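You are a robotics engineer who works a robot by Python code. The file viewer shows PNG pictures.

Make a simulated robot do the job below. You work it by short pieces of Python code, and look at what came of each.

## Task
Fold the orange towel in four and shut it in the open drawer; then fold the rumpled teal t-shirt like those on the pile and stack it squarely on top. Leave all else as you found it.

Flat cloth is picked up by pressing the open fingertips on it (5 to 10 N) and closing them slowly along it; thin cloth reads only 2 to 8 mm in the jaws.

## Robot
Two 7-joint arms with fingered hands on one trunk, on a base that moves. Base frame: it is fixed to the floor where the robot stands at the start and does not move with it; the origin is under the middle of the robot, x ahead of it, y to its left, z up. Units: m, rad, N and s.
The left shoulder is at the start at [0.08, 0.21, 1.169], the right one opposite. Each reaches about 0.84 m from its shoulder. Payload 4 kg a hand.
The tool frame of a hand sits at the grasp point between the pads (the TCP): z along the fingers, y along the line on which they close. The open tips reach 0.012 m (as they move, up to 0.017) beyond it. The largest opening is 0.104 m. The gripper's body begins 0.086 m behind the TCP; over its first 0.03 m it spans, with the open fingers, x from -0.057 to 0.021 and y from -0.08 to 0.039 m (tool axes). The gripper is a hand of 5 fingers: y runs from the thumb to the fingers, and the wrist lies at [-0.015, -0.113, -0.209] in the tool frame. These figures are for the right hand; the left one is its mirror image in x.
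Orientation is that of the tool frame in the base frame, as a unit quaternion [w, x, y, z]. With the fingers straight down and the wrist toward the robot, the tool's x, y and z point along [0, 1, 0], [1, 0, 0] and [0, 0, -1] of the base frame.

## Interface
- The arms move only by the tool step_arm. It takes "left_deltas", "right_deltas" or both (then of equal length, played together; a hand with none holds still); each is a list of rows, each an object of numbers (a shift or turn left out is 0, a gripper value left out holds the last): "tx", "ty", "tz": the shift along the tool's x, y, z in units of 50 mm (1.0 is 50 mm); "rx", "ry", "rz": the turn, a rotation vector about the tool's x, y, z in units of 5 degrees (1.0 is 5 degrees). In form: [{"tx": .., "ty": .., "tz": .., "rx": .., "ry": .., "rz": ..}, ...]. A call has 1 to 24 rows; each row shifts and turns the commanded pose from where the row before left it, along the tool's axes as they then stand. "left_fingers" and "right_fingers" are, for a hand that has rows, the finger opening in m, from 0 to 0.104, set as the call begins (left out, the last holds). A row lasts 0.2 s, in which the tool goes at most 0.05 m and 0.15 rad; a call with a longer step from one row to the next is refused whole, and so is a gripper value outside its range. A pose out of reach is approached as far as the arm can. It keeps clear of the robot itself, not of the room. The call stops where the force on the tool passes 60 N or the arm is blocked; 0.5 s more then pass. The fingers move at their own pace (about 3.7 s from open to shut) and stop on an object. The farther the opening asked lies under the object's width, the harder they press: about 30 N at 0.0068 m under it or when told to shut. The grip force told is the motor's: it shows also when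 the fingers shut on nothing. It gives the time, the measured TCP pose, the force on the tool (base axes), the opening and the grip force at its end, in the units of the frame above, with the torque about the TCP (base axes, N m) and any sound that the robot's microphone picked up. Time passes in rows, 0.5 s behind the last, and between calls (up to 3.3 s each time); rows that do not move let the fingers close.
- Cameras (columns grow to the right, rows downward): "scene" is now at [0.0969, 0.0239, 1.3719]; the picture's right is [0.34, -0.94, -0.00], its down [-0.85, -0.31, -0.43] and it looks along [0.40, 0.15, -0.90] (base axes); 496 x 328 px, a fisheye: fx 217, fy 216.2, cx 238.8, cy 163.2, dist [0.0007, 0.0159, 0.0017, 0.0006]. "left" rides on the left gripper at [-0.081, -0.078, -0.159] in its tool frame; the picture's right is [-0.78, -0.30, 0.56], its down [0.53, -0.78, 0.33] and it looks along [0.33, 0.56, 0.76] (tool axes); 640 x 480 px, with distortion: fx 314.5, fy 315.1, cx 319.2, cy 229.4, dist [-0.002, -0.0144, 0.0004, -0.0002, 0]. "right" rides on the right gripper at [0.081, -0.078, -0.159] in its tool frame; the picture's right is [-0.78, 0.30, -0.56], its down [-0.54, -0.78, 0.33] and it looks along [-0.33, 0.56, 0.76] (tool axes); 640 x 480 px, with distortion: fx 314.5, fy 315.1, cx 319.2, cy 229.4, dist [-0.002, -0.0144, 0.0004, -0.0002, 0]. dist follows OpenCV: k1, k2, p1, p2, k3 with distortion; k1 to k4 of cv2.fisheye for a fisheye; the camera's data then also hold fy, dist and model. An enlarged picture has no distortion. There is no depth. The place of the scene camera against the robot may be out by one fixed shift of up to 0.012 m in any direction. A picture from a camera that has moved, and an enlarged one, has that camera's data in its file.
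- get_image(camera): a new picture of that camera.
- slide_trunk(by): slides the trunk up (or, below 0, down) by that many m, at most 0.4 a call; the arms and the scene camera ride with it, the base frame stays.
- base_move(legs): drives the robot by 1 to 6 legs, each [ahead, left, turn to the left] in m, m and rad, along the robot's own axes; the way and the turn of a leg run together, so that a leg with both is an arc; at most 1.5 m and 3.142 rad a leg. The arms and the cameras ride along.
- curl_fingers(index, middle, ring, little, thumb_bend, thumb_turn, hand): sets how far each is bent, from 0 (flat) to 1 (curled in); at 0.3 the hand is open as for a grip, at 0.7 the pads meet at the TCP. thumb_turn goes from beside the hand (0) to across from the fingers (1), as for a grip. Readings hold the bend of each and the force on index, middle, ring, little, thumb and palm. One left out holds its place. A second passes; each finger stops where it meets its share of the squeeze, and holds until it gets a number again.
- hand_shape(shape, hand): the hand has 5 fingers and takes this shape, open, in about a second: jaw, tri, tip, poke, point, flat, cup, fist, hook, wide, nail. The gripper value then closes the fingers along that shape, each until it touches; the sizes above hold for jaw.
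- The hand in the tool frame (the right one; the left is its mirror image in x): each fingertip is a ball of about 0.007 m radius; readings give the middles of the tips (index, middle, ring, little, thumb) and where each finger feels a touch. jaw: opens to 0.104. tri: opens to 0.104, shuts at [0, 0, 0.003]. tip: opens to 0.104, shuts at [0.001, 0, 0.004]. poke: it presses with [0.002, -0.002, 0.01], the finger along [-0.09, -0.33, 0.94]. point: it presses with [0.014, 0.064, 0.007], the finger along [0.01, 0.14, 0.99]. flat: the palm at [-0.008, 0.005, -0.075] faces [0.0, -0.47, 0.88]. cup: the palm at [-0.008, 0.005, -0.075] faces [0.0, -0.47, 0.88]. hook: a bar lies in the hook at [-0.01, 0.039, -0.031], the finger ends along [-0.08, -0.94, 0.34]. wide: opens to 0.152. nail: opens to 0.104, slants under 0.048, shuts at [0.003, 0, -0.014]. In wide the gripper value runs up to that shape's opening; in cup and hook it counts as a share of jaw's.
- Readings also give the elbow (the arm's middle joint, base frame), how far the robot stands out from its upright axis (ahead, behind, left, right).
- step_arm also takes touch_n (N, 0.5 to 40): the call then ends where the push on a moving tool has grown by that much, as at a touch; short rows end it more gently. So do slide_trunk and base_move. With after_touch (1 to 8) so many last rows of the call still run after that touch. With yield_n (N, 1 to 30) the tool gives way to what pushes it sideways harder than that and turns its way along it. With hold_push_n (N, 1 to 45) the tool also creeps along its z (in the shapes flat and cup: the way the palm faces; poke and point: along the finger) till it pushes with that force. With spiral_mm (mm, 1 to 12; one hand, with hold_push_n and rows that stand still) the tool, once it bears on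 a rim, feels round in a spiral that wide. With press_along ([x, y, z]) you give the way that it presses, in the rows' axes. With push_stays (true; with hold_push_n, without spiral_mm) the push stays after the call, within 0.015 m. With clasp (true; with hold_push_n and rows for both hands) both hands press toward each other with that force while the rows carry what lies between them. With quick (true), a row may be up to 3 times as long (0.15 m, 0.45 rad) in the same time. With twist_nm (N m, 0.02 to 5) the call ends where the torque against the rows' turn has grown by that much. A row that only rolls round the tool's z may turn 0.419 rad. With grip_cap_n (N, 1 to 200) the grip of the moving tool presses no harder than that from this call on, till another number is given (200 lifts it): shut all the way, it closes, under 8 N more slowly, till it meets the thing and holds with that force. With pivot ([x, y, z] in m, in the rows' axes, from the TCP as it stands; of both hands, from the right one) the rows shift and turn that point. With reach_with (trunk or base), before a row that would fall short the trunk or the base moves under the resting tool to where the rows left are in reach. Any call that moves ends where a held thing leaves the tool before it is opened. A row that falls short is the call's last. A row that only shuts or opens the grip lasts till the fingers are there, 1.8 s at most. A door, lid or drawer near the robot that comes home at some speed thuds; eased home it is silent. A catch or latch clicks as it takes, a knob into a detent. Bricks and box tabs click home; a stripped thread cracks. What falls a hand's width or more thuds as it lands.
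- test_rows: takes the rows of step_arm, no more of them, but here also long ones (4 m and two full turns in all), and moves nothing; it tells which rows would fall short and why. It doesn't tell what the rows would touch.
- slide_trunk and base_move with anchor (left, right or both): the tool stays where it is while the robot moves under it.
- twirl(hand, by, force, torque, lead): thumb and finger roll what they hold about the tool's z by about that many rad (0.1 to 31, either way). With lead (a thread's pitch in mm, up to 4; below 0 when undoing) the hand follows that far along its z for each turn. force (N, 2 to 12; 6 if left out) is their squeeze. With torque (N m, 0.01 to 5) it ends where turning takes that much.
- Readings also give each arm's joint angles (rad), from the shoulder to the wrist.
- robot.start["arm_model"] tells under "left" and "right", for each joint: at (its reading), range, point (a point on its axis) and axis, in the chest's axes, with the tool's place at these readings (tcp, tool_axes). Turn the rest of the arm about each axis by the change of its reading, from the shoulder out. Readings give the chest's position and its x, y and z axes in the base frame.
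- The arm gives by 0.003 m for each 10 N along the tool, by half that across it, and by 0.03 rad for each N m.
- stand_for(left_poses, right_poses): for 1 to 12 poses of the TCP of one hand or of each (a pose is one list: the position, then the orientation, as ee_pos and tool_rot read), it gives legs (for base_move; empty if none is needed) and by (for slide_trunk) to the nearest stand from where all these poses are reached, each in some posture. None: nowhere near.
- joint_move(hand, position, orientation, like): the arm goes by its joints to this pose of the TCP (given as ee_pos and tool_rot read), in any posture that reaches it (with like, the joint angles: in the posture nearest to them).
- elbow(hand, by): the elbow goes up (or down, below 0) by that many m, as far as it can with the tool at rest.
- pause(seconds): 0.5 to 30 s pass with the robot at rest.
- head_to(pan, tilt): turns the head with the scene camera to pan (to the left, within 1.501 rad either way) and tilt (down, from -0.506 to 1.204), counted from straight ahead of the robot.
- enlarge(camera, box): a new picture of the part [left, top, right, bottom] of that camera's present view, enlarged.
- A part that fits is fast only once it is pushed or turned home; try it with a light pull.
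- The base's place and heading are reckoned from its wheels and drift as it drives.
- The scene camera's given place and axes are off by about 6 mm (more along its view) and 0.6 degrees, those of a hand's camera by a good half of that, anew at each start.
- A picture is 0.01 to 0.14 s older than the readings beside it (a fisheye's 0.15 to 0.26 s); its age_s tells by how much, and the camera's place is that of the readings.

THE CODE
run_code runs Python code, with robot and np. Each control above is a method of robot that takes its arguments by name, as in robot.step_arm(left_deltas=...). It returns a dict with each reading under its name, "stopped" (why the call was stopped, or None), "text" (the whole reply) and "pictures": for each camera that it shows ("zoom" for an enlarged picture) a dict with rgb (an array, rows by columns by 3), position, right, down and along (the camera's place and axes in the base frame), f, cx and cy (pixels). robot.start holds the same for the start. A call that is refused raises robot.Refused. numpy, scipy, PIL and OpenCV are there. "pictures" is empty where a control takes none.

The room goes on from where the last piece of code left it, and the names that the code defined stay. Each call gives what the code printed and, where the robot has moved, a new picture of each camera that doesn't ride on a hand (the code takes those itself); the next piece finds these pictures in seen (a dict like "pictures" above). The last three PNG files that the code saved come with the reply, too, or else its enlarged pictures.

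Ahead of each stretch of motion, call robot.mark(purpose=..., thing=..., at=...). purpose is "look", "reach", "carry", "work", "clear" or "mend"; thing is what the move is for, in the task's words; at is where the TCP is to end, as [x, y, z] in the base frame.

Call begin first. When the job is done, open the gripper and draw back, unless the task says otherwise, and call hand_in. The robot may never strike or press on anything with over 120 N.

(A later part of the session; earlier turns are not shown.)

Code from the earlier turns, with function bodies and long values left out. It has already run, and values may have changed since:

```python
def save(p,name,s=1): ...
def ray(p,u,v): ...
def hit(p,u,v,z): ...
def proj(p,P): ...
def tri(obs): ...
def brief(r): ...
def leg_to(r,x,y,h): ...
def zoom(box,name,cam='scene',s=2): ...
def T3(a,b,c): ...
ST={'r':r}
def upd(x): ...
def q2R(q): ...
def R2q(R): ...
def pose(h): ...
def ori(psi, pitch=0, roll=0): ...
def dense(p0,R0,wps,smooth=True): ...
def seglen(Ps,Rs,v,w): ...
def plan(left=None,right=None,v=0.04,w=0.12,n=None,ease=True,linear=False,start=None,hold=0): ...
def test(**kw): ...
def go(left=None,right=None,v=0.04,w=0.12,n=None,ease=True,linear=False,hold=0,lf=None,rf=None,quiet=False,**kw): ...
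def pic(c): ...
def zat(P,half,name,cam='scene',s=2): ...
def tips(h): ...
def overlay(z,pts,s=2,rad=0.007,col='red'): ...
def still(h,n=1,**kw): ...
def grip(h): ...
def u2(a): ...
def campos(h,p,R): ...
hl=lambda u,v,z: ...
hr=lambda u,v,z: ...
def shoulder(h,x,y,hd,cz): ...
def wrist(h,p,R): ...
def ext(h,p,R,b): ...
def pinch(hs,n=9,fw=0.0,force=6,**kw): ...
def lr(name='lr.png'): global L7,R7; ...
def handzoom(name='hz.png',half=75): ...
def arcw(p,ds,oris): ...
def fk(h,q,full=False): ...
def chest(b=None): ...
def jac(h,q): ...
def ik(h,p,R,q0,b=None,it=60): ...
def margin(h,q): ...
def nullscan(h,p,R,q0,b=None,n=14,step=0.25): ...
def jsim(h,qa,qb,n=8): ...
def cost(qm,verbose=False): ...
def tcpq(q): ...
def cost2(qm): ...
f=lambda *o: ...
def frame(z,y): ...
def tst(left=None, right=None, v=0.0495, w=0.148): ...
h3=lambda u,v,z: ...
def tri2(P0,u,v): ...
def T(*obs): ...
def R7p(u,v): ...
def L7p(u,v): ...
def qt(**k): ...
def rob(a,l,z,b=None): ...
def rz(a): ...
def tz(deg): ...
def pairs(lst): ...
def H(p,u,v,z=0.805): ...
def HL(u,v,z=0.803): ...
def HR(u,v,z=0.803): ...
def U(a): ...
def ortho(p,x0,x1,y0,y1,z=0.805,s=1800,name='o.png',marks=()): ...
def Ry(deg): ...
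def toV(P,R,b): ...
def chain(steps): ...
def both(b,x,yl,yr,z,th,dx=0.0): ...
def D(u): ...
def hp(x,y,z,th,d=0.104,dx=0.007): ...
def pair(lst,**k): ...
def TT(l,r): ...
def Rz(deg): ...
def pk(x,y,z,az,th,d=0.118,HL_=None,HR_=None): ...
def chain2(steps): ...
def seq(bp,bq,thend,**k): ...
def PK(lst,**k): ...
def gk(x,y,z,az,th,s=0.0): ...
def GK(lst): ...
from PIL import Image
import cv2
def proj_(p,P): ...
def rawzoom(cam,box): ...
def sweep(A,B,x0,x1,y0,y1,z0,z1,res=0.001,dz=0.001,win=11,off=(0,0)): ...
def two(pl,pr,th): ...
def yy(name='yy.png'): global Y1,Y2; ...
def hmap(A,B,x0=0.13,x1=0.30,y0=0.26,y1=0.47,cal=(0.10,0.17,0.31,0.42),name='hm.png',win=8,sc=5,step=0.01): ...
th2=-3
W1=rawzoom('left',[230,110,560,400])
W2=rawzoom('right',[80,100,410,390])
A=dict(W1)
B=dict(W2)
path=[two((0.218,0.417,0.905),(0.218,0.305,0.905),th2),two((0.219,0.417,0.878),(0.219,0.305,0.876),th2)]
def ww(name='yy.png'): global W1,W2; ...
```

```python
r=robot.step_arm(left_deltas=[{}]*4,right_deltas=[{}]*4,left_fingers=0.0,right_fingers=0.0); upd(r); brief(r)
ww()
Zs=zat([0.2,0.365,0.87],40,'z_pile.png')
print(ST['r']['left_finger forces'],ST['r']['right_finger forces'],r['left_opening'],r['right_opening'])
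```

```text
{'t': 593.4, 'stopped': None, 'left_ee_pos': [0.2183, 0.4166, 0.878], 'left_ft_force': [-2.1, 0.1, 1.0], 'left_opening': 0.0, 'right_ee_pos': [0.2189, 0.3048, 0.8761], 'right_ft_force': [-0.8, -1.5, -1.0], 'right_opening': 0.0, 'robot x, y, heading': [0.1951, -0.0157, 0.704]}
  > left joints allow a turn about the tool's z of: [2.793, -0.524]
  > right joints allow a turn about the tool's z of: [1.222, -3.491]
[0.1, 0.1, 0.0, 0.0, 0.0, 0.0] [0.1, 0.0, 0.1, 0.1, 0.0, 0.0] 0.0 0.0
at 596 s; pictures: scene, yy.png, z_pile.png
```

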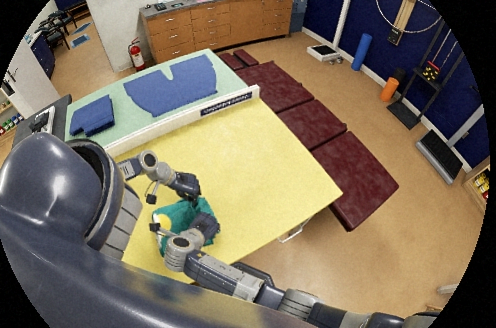

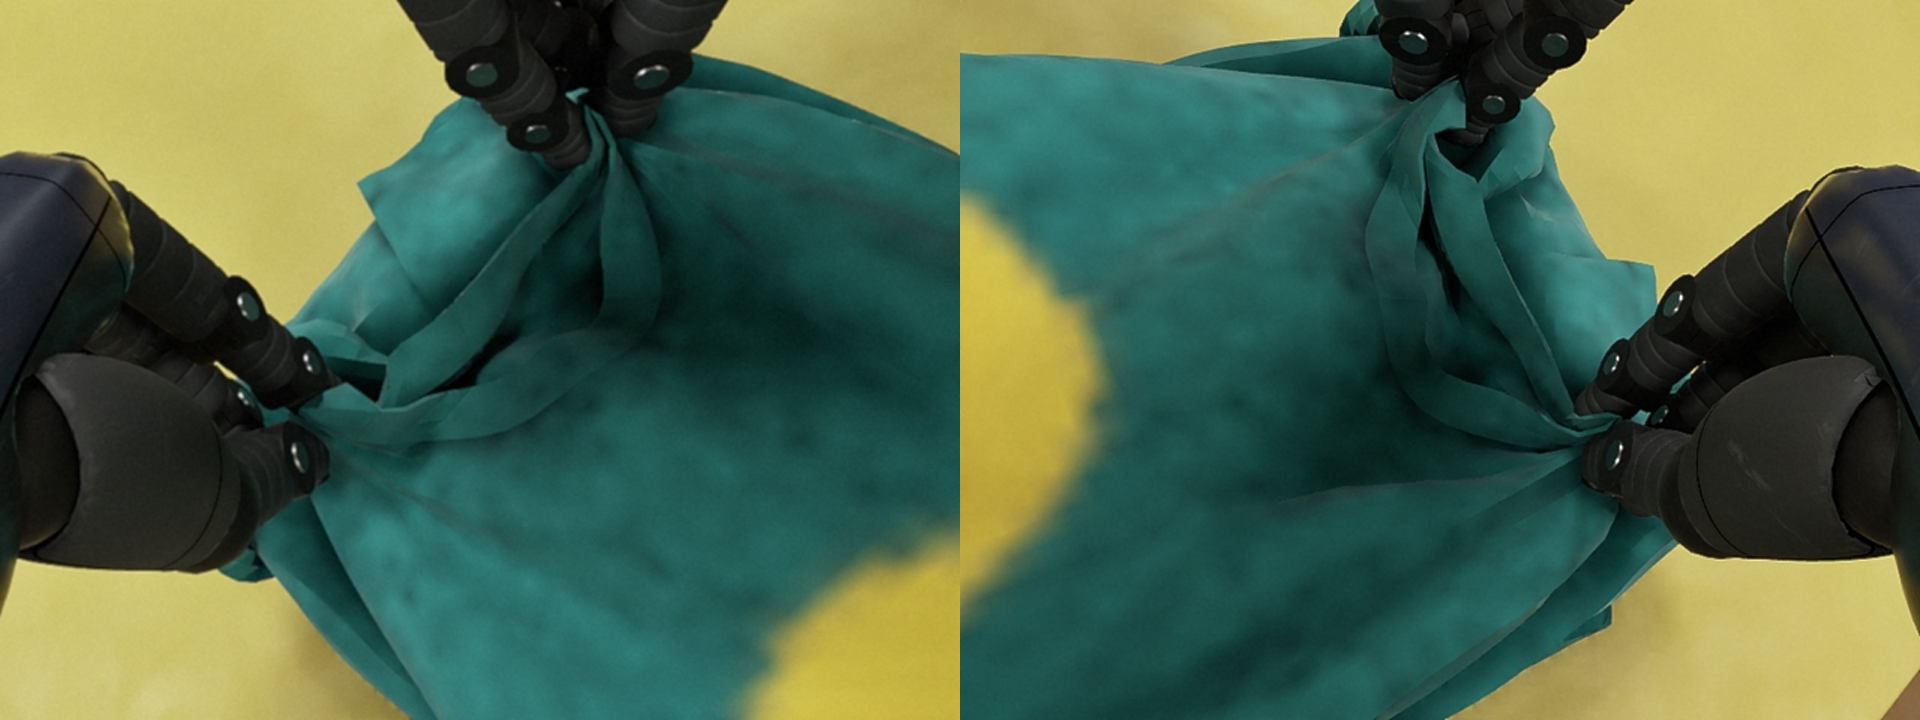

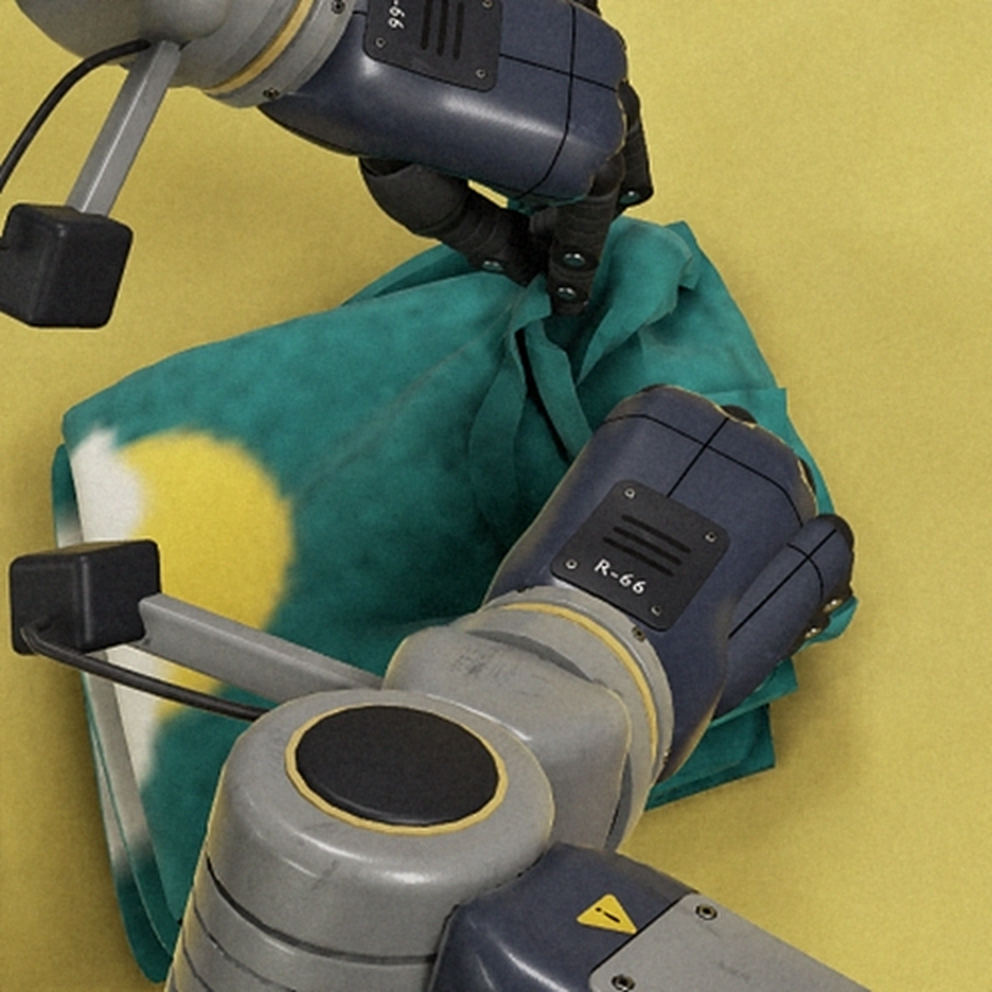

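```python
robot.mark(purpose='work',thing='teal t-shirt',at=[0.25,0.361,0.883])
path=[two((0.226,0.418,0.888),(0.227,0.304,0.887),-18),two((0.240,0.419,0.890),(0.241,0.303,0.889),-38),two((0.250,0.420,0.884),(0.251,0.302,0.883),-55)]
r=go(left=[p[0] for p in path],right=[p[1] for p in path],v=0.008,w=0.10)
lr()
Zs=zat([0.16,0.365,0.86],45,'z_pile.png')
ortho(Zs,-0.02,0.33,0.22,0.52,z=0.865,s=2400,name='o_pile1.png')
```

```text
{'t': 598.7, 'stopped': None, 'left_ee_pos': [0.2504, 0.4198, 0.8839], 'left_ft_force': [-5.2, -2.9, 3.1], 'left_opening': 0.0, 'right_ee_pos': [0.2511, 0.3025, 0.883], 'right_ft_force': [-3.9, 1.2, 0.4], 'right_opening': 0.0, 'robot x, y, heading': [0.1951, -0.0157, 0.704]}
  > left joints allow a turn about the tool's z of: [1.047, -2.793]
  > right joints allow a turn about the tool's z of: [1.745, -1.92]
left err [ 0.0004 -0.0002 -0.0001] roterr 0.2 rows 11
right err [0.0001 0.0005 0.    ] roterr 0.5 rows 11
at 601 s; pictures: scene, lr.png, z_pile.png, o_pile1.png
```

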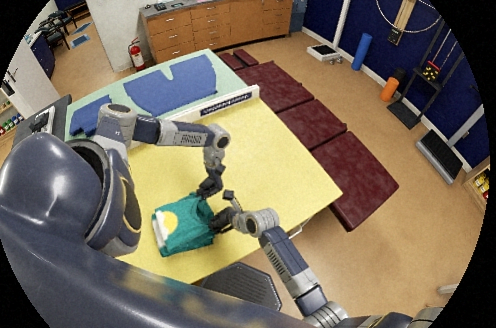

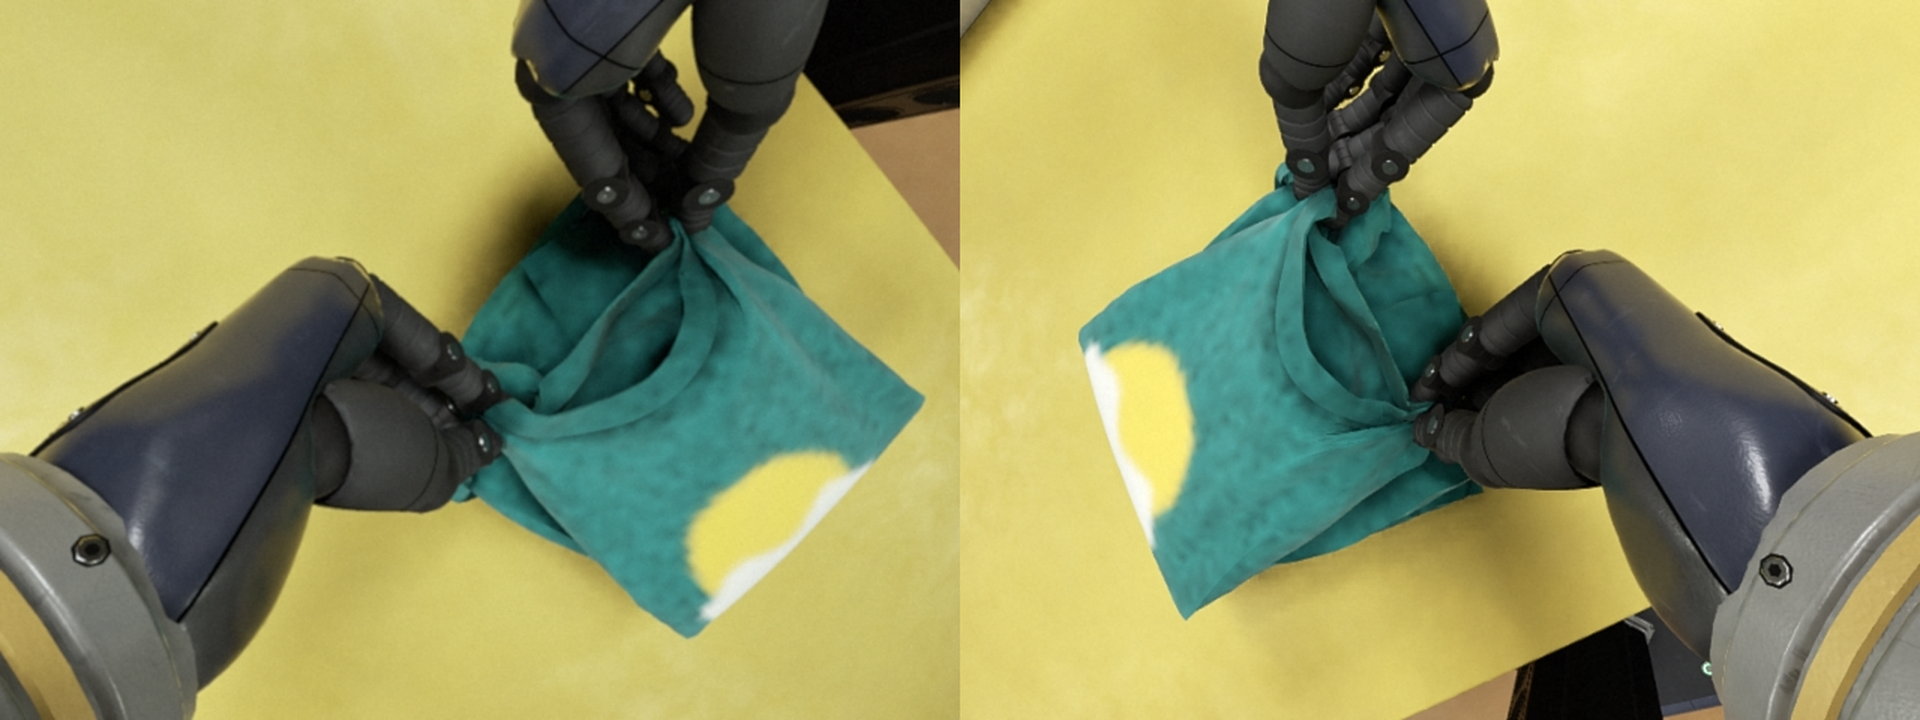

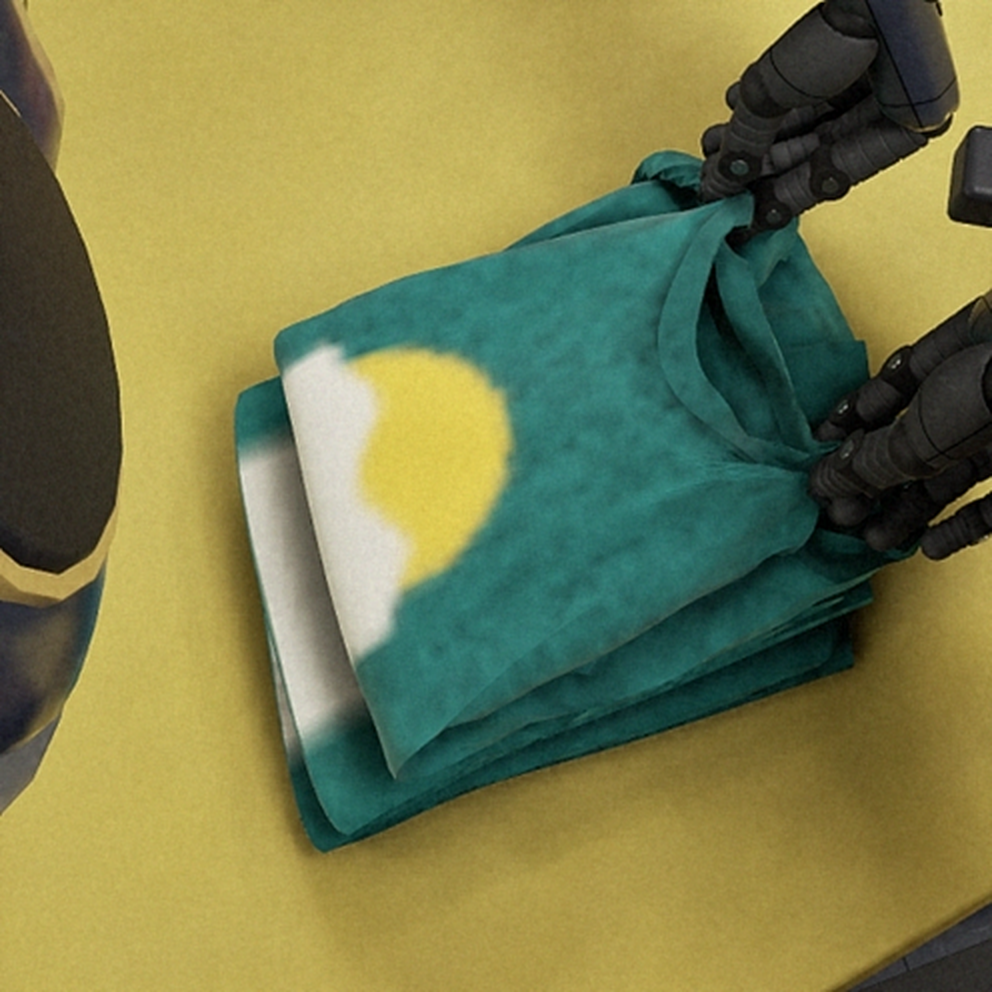

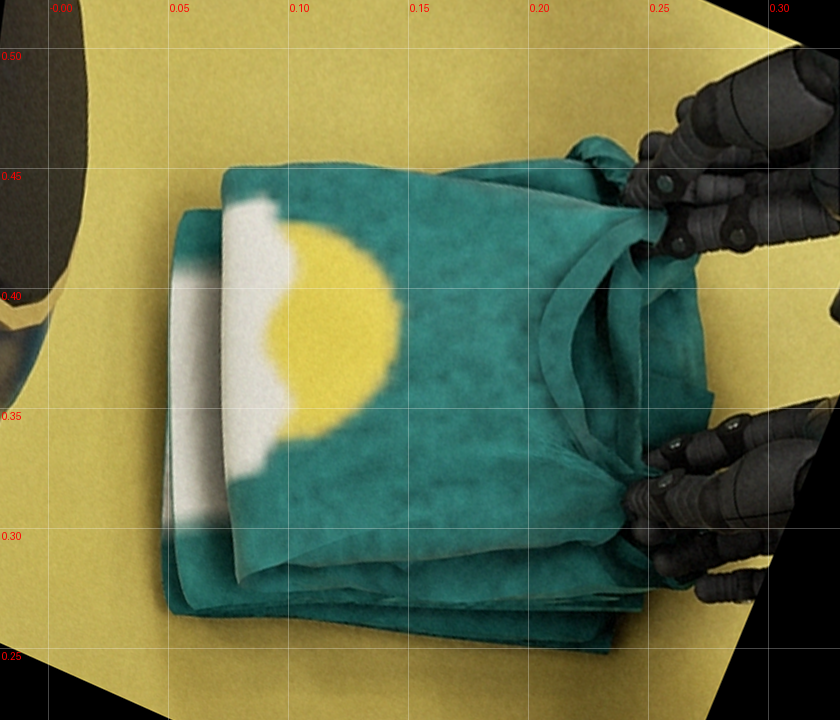

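```python
robot.mark(purpose='clear',thing='teal t-shirt',at=[0.34,0.365,0.97])
path=[two((0.252,0.422,0.885),(0.253,0.300,0.884),-55)]
r=go(left=[p[0] for p in path],right=[p[1] for p in path],n=5,lf=0.03,rf=0.03)
path=[two((0.278,0.428,0.893),(0.279,0.294,0.891),-55),two((0.312,0.442,0.922),(0.312,0.282,0.92),-52),two((0.335,0.458,0.975),(0.332,0.268,0.973),-45)]
r=go(left=[p[0] for p in path],right=[p[1] for p in path],v=0.02,lf=0.06,rf=0.06)
lr()
Zs=zat([0.16,0.365,0.86],45,'z_pile.png')
ortho(Zs,-0.02,0.33,0.22,0.52,z=0.865,s=2400,name='o_pile1.png')
```

```text
{'t': 602.4, 'stopped': None, 'left_ee_pos': [0.2523, 0.422, 0.8846], 'left_ft_force': [-4.1, -3.1, 2.0], 'left_opening': 0.0311, 'right_ee_pos': [0.2535, 0.3004, 0.884], 'right_ft_force': [-1.0, -0.6, -1.4], 'right_opening': 0.0301, 'robot x, y, heading': [0.1951, -0.0157, 0.704]}
  > left joints allow a turn about the tool's z of: [1.047, -2.793]
  > right joints allow a turn about the tool's z of: [1.92, -1.92]
left err [ 0.0003  0.     -0.0004] roterr 0.4 rows 5
right err [0.0005 0.0004 0.    ] roterr 0.2 rows 5
{'t': 604.7, 'stopped': None, 'left_ee_pos': [0.3347, 0.4583, 0.9759], 'left_ft_force': [-2.7, -2.6, 1.3], 'left_opening': 0.0589, 'right_ee_pos': [0.3324, 0.2673, 0.9729], 'right_ft_force': [-0.8, 1.3, -2.2], 'right_opening': 0.0587, 'robot x, y, heading': [0.1951, -0.0157, 0.704]}
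  > left joints allow a turn about the tool's z of: [1.047, -2.793]
  > right joints allow a turn about the tool's z of: [1.047, -3.665]
left err [-0.0003  0.0003  0.0009] roterr 0.3 rows 9
right err [ 0.0004 -0.0007 -0.0001] roterr 0.4 rows 9
at 605 s; pictures: scene, lr.png, z_pile.png, o_pile1.png
```

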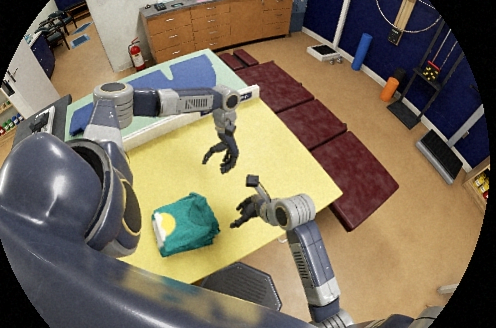

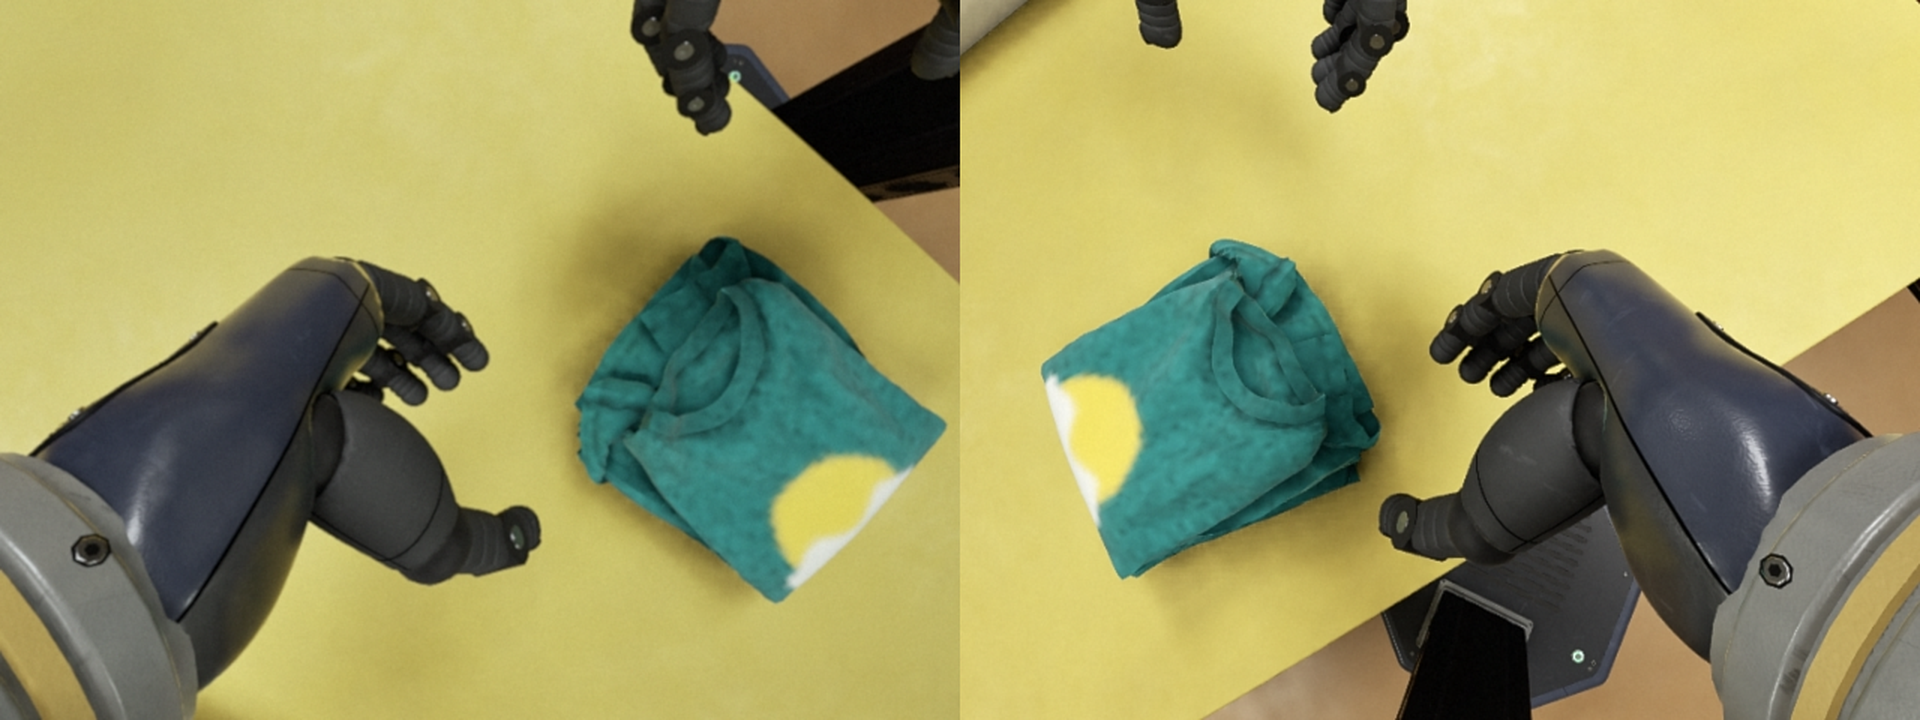

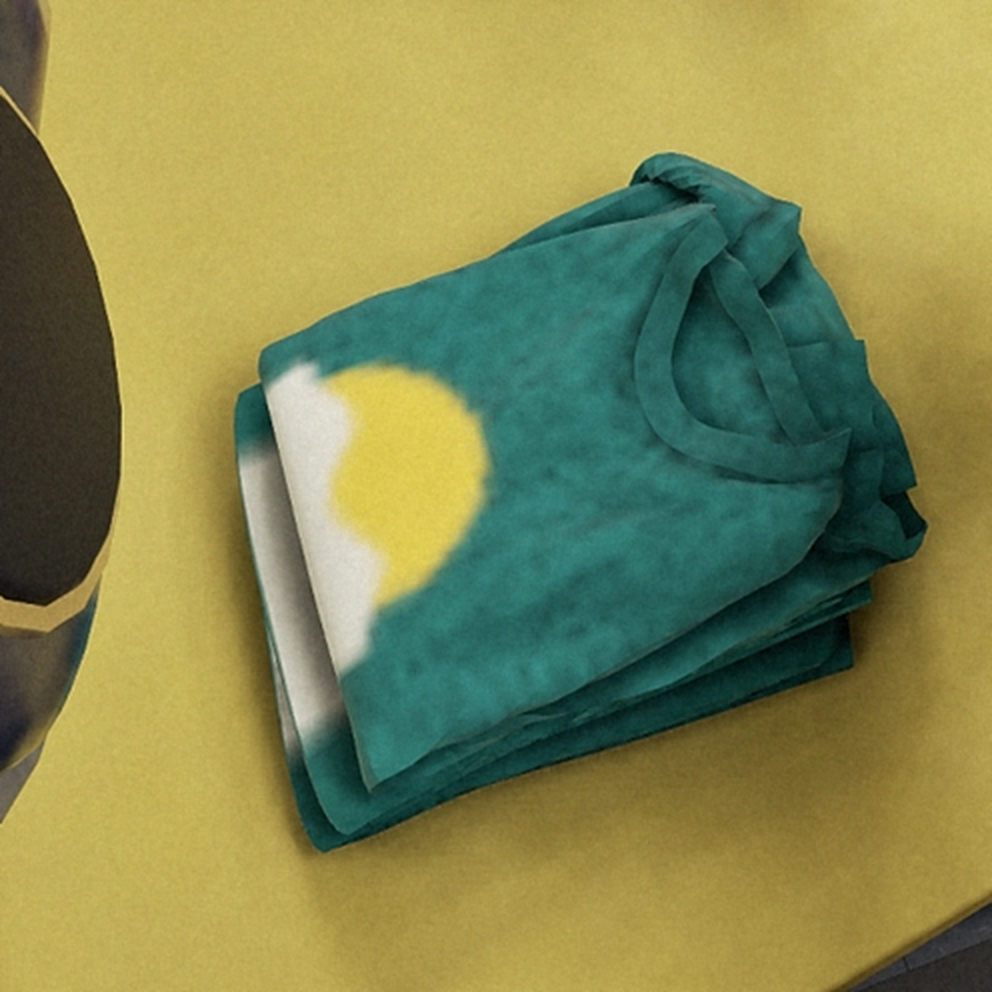

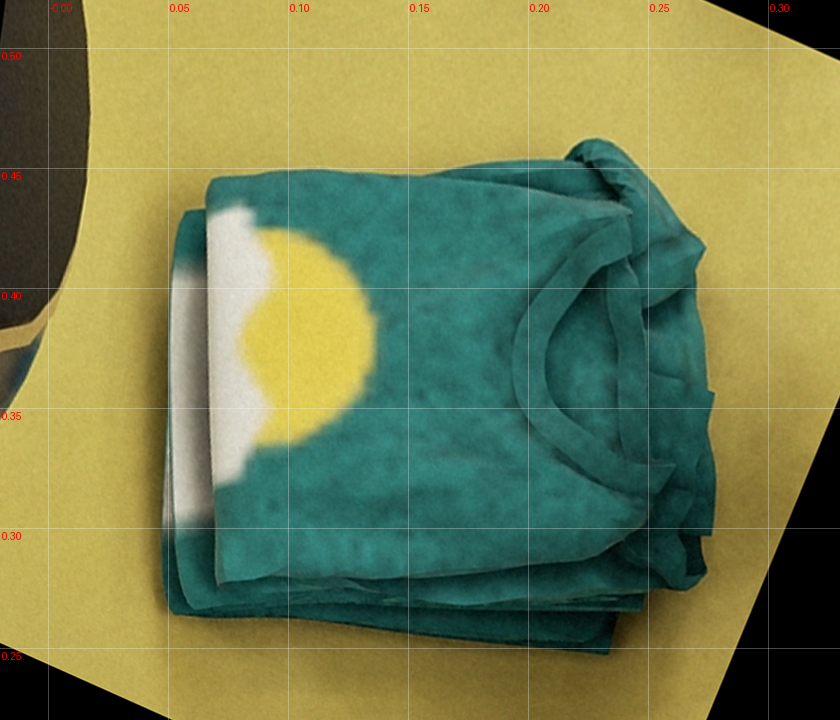

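```python
W1=rawzoom('left',[360,130,640,420]); W2=rawzoom('right',[30,140,320,420])
hm=hmap(W1,W2,x0=0.04,x1=0.30,y0=0.25,y1=0.48,cal=(0.14,0.20,0.31,0.42),sc=4,step=0.015,win=10)
Image.fromarray(cv2.resize(W1['rgb'],None,fx=2,fy=2,interpolation=cv2.INTER_CUBIC)).save('w1.png')
Image.fromarray(cv2.resize(W2['rgb'],None,fx=2,fy=2,interpolation=cv2.INTER_CUBIC)).save('w2.png')
```

```text
off 0.004 0.856904568415154
at 605 s; pictures: w1.png, w2.png
```

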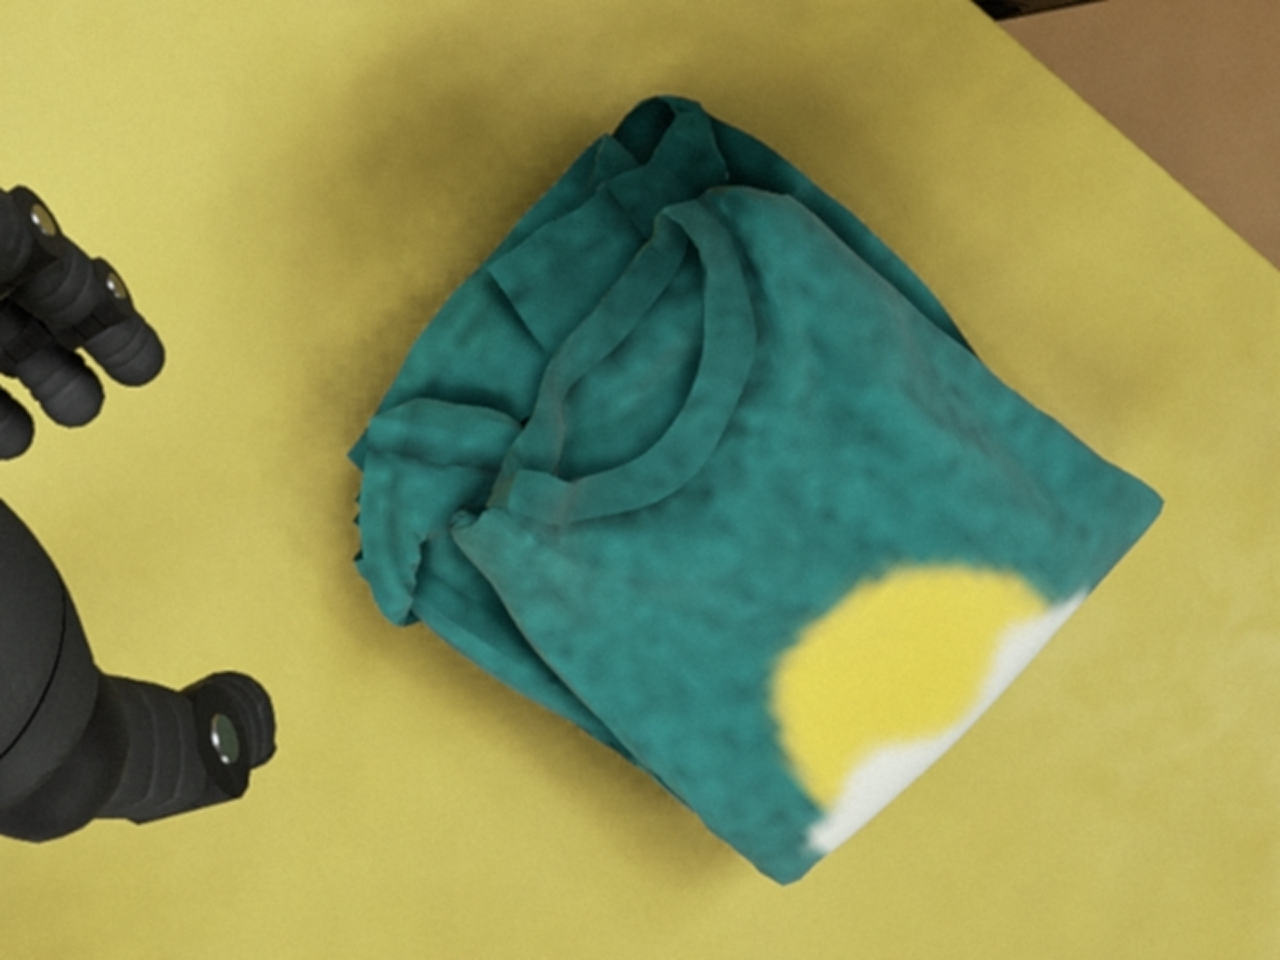

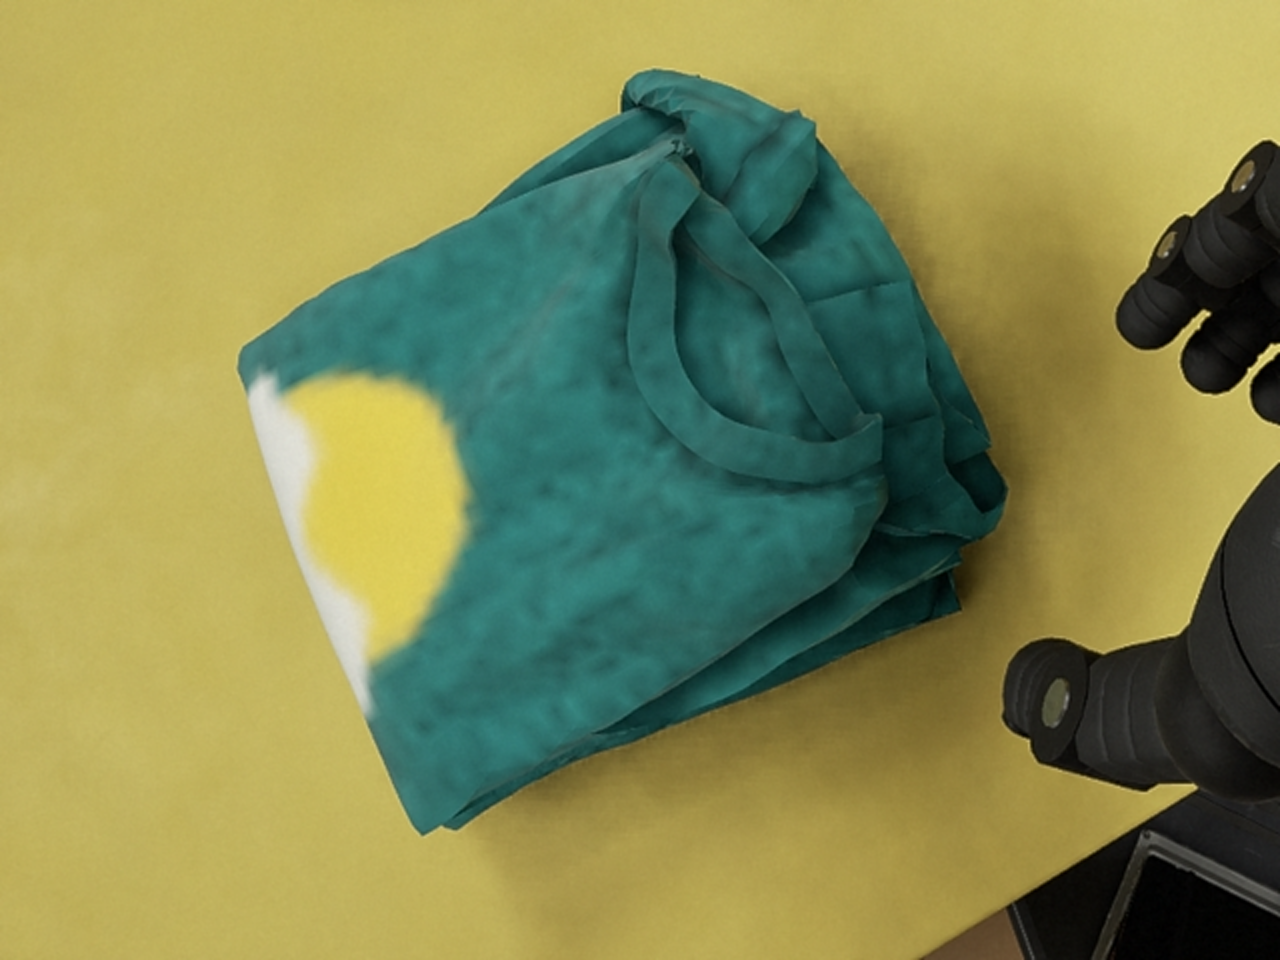

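```python
xs,ys,Zm,Q=hm
m=(Q>0.75)
X,Y=np.meshgrid(xs,ys)
sel=m&(X>0.13)&(X<0.24)&(Y>0.30)&(Y<0.43)
print(np.percentile(Zm[sel],[5,25,50,75,95]))
for k,a,b in [('farcollar',(518,470),(697,192)),('nearcollar',(663,208),(880,415)),('farsh',(462,518),(685,145)),('nearsh',(792,194),(853,568)),('foldfar',(787,883),(240,352)),('foldnear',(1163,500),(422,834)),('nearhem',(665,97),(1005,500)),('farhem',(350,455),(800,112))]:
    print(k,T((W1,*a),(W2,*b)))
Image.open('hm.png').save('hm2.png')
```

```text
[0.867 0.874 0.878 0.881 0.888]
farcollar (array([0.246 , 0.4009, 0.8893]), [0.0014, 0.0014])
nearcollar (array([0.2643, 0.3199, 0.8828]), [0.0015, 0.0015])
farsh (array([0.2435, 0.4214, 0.8783]), [0.0018, 0.0018])
nearsh (array([0.233 , 0.2869, 0.8695]), [0.0018, 0.0018])
foldfar (array([0.0784, 0.4399, 0.8717]), [0.0023, 0.0023])
foldnear (array([0.0829, 0.2771, 0.8741]), [0.0022, 0.0022])
nearhem (array([0.2761, 0.2849, 0.8525]), [0.0027, 0.0027])
farhem (array([0.2689, 0.4304, 0.8428]), [0.0021, 0.0021])
at 605 s; pictures: none, as the robot has not moved
```

View hm2.png

```text
The path hm2.png is not an absolute path, it should start with `/`. Maybe you meant /hm2.png?
```

```python
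import os
print(os.getcwd())
a=np.array(Image.open('hm.png')); a[0,0]=1
Image.fromarray(a).save('hm3.png')
```

```text
/workdir/runs/start0
at 605 s; pictures: none, as the robot has not moved
```

View /workdir/runs/start0/hm3.png

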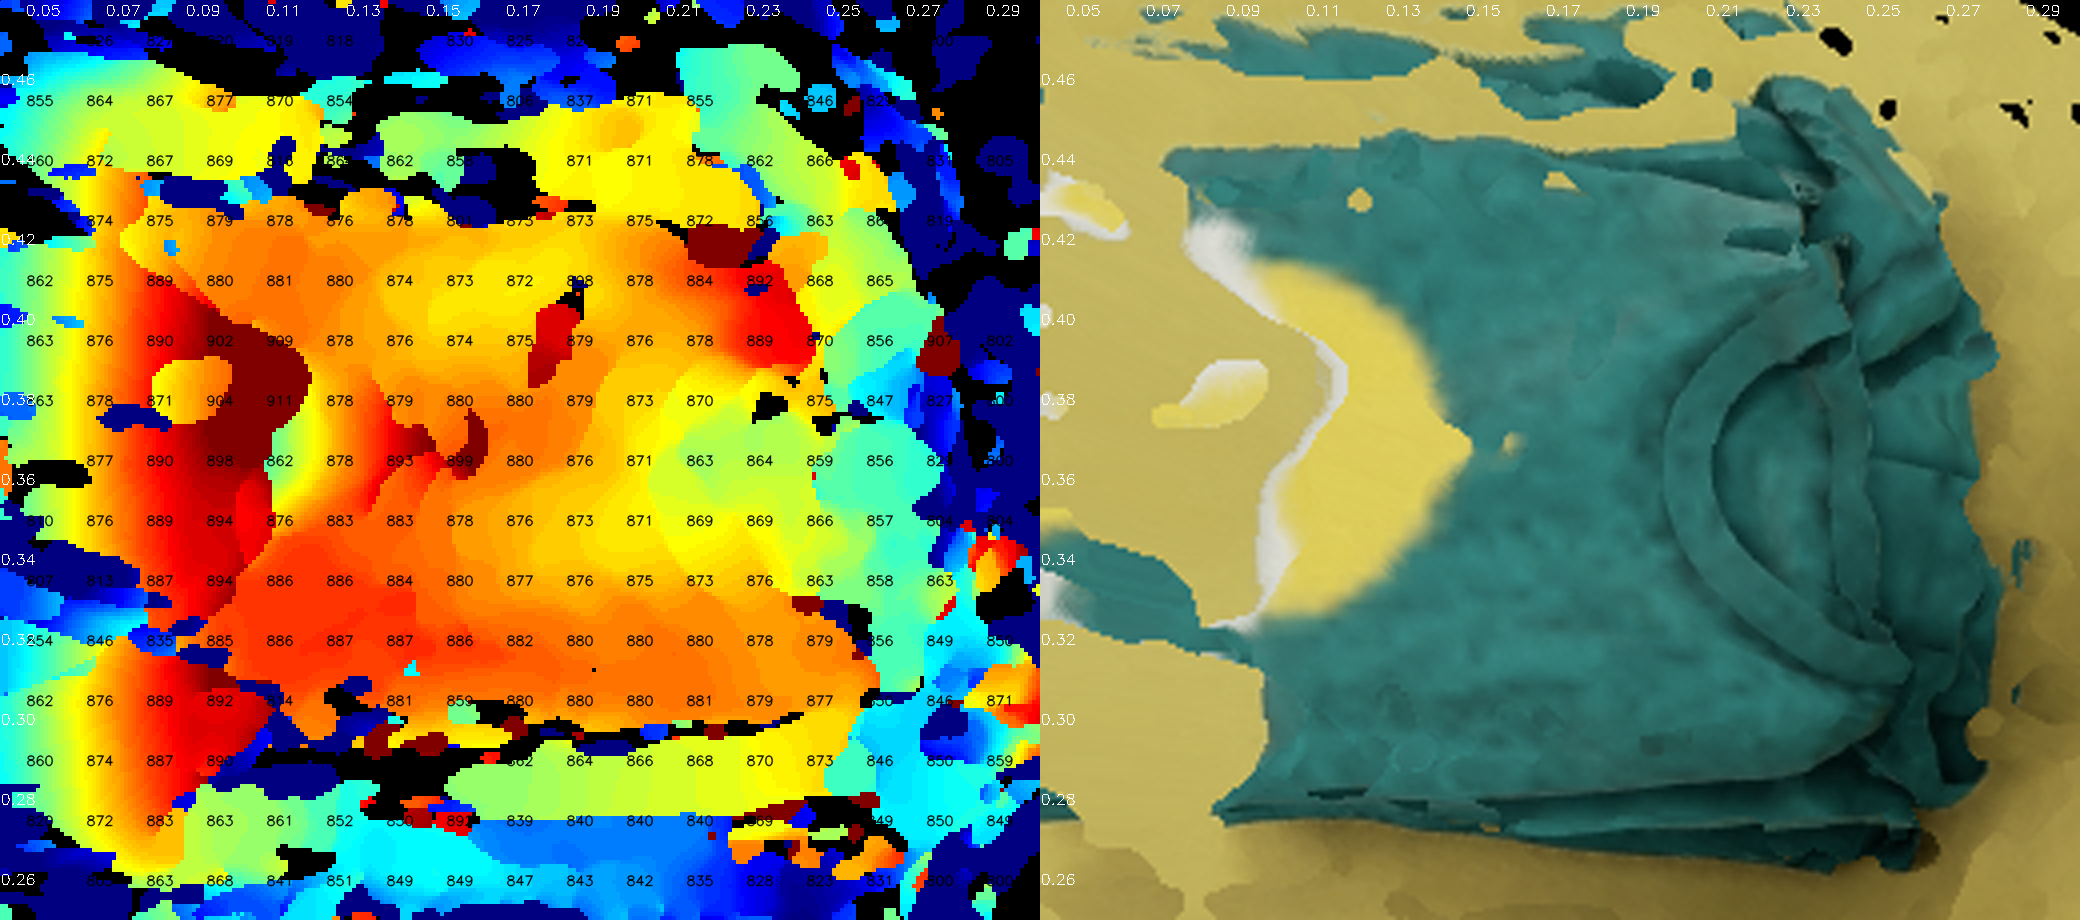

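```python
z=rawzoom('scene',[40,30,400,300])
Image.fromarray(cv2.resize(z['rgb'],None,fx=2.5,fy=2.5,interpolation=cv2.INTER_CUBIC)).save('final.png')
Zd2=zat([0.53,0.17,0.73],45,'final_drawer.png')
print(ST['r']['left_opening'],ST['r']['right_opening'],tips('left').min(0),tips('right').min(0))
```

```text
0.0589 0.0587 [0.3072 0.4403 0.9421] [0.3077 0.243  0.9395]
at 605 s; pictures: final.png, final_drawer.png
```

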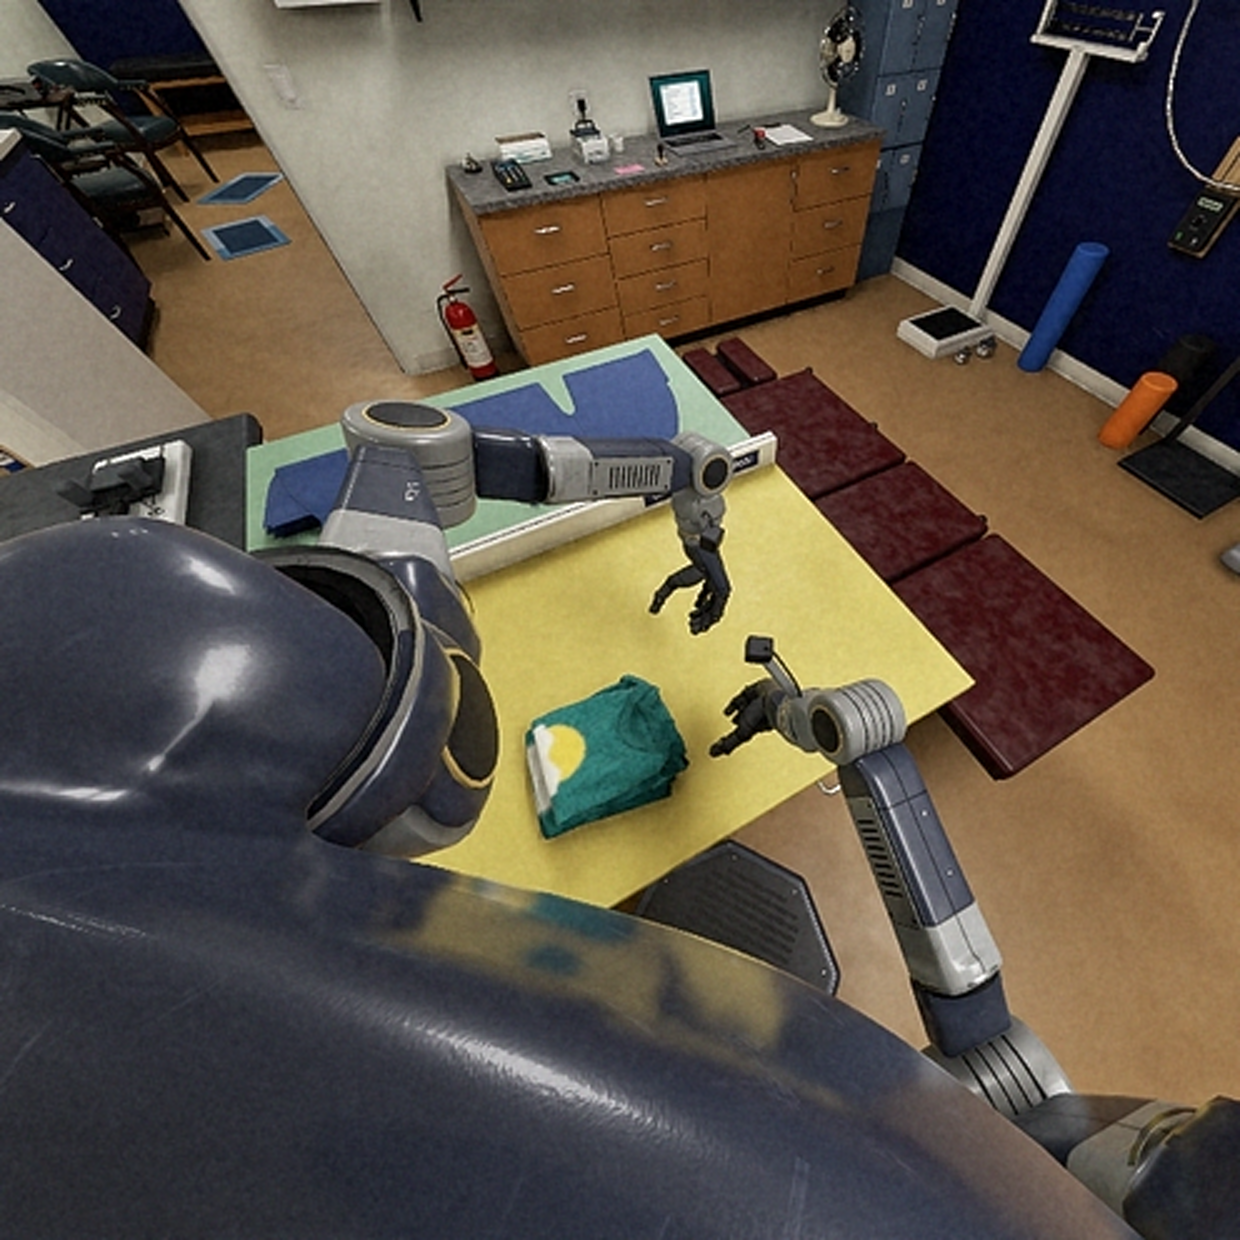

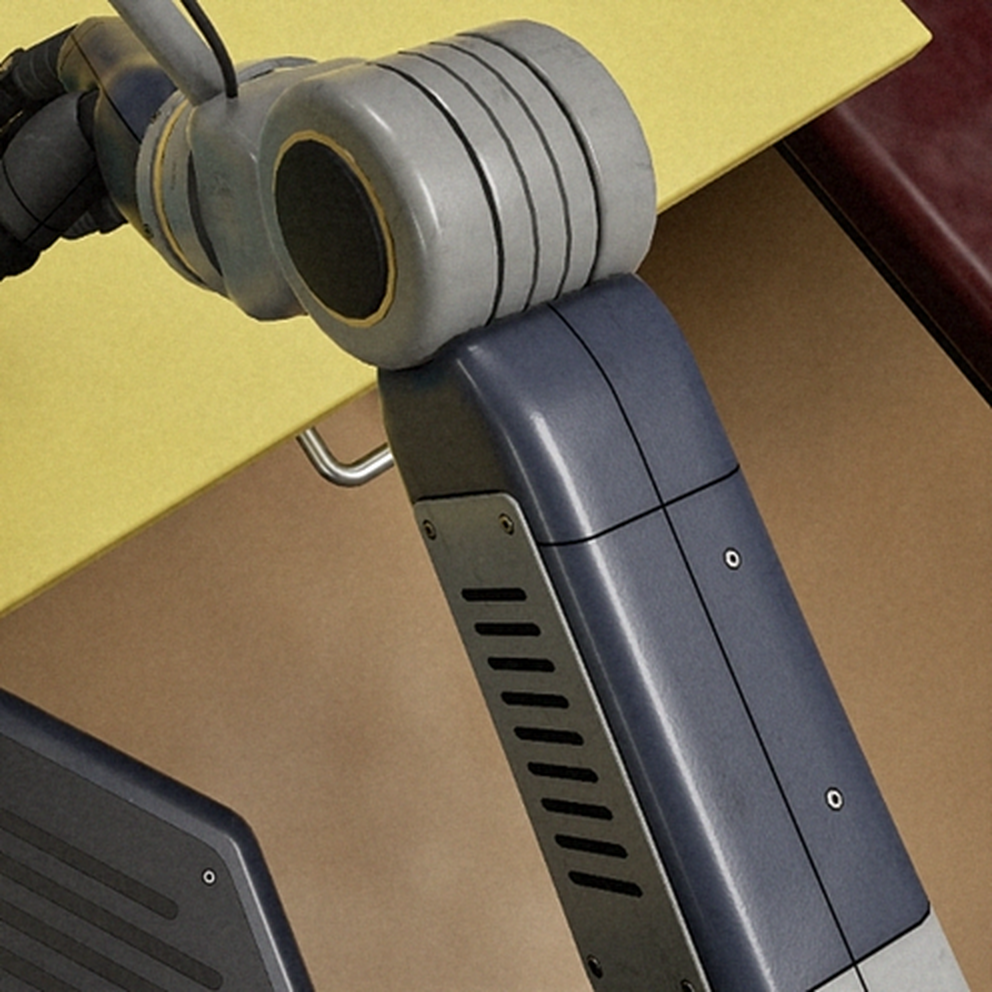

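Request:
hand_in()

```text
Handed in.
```

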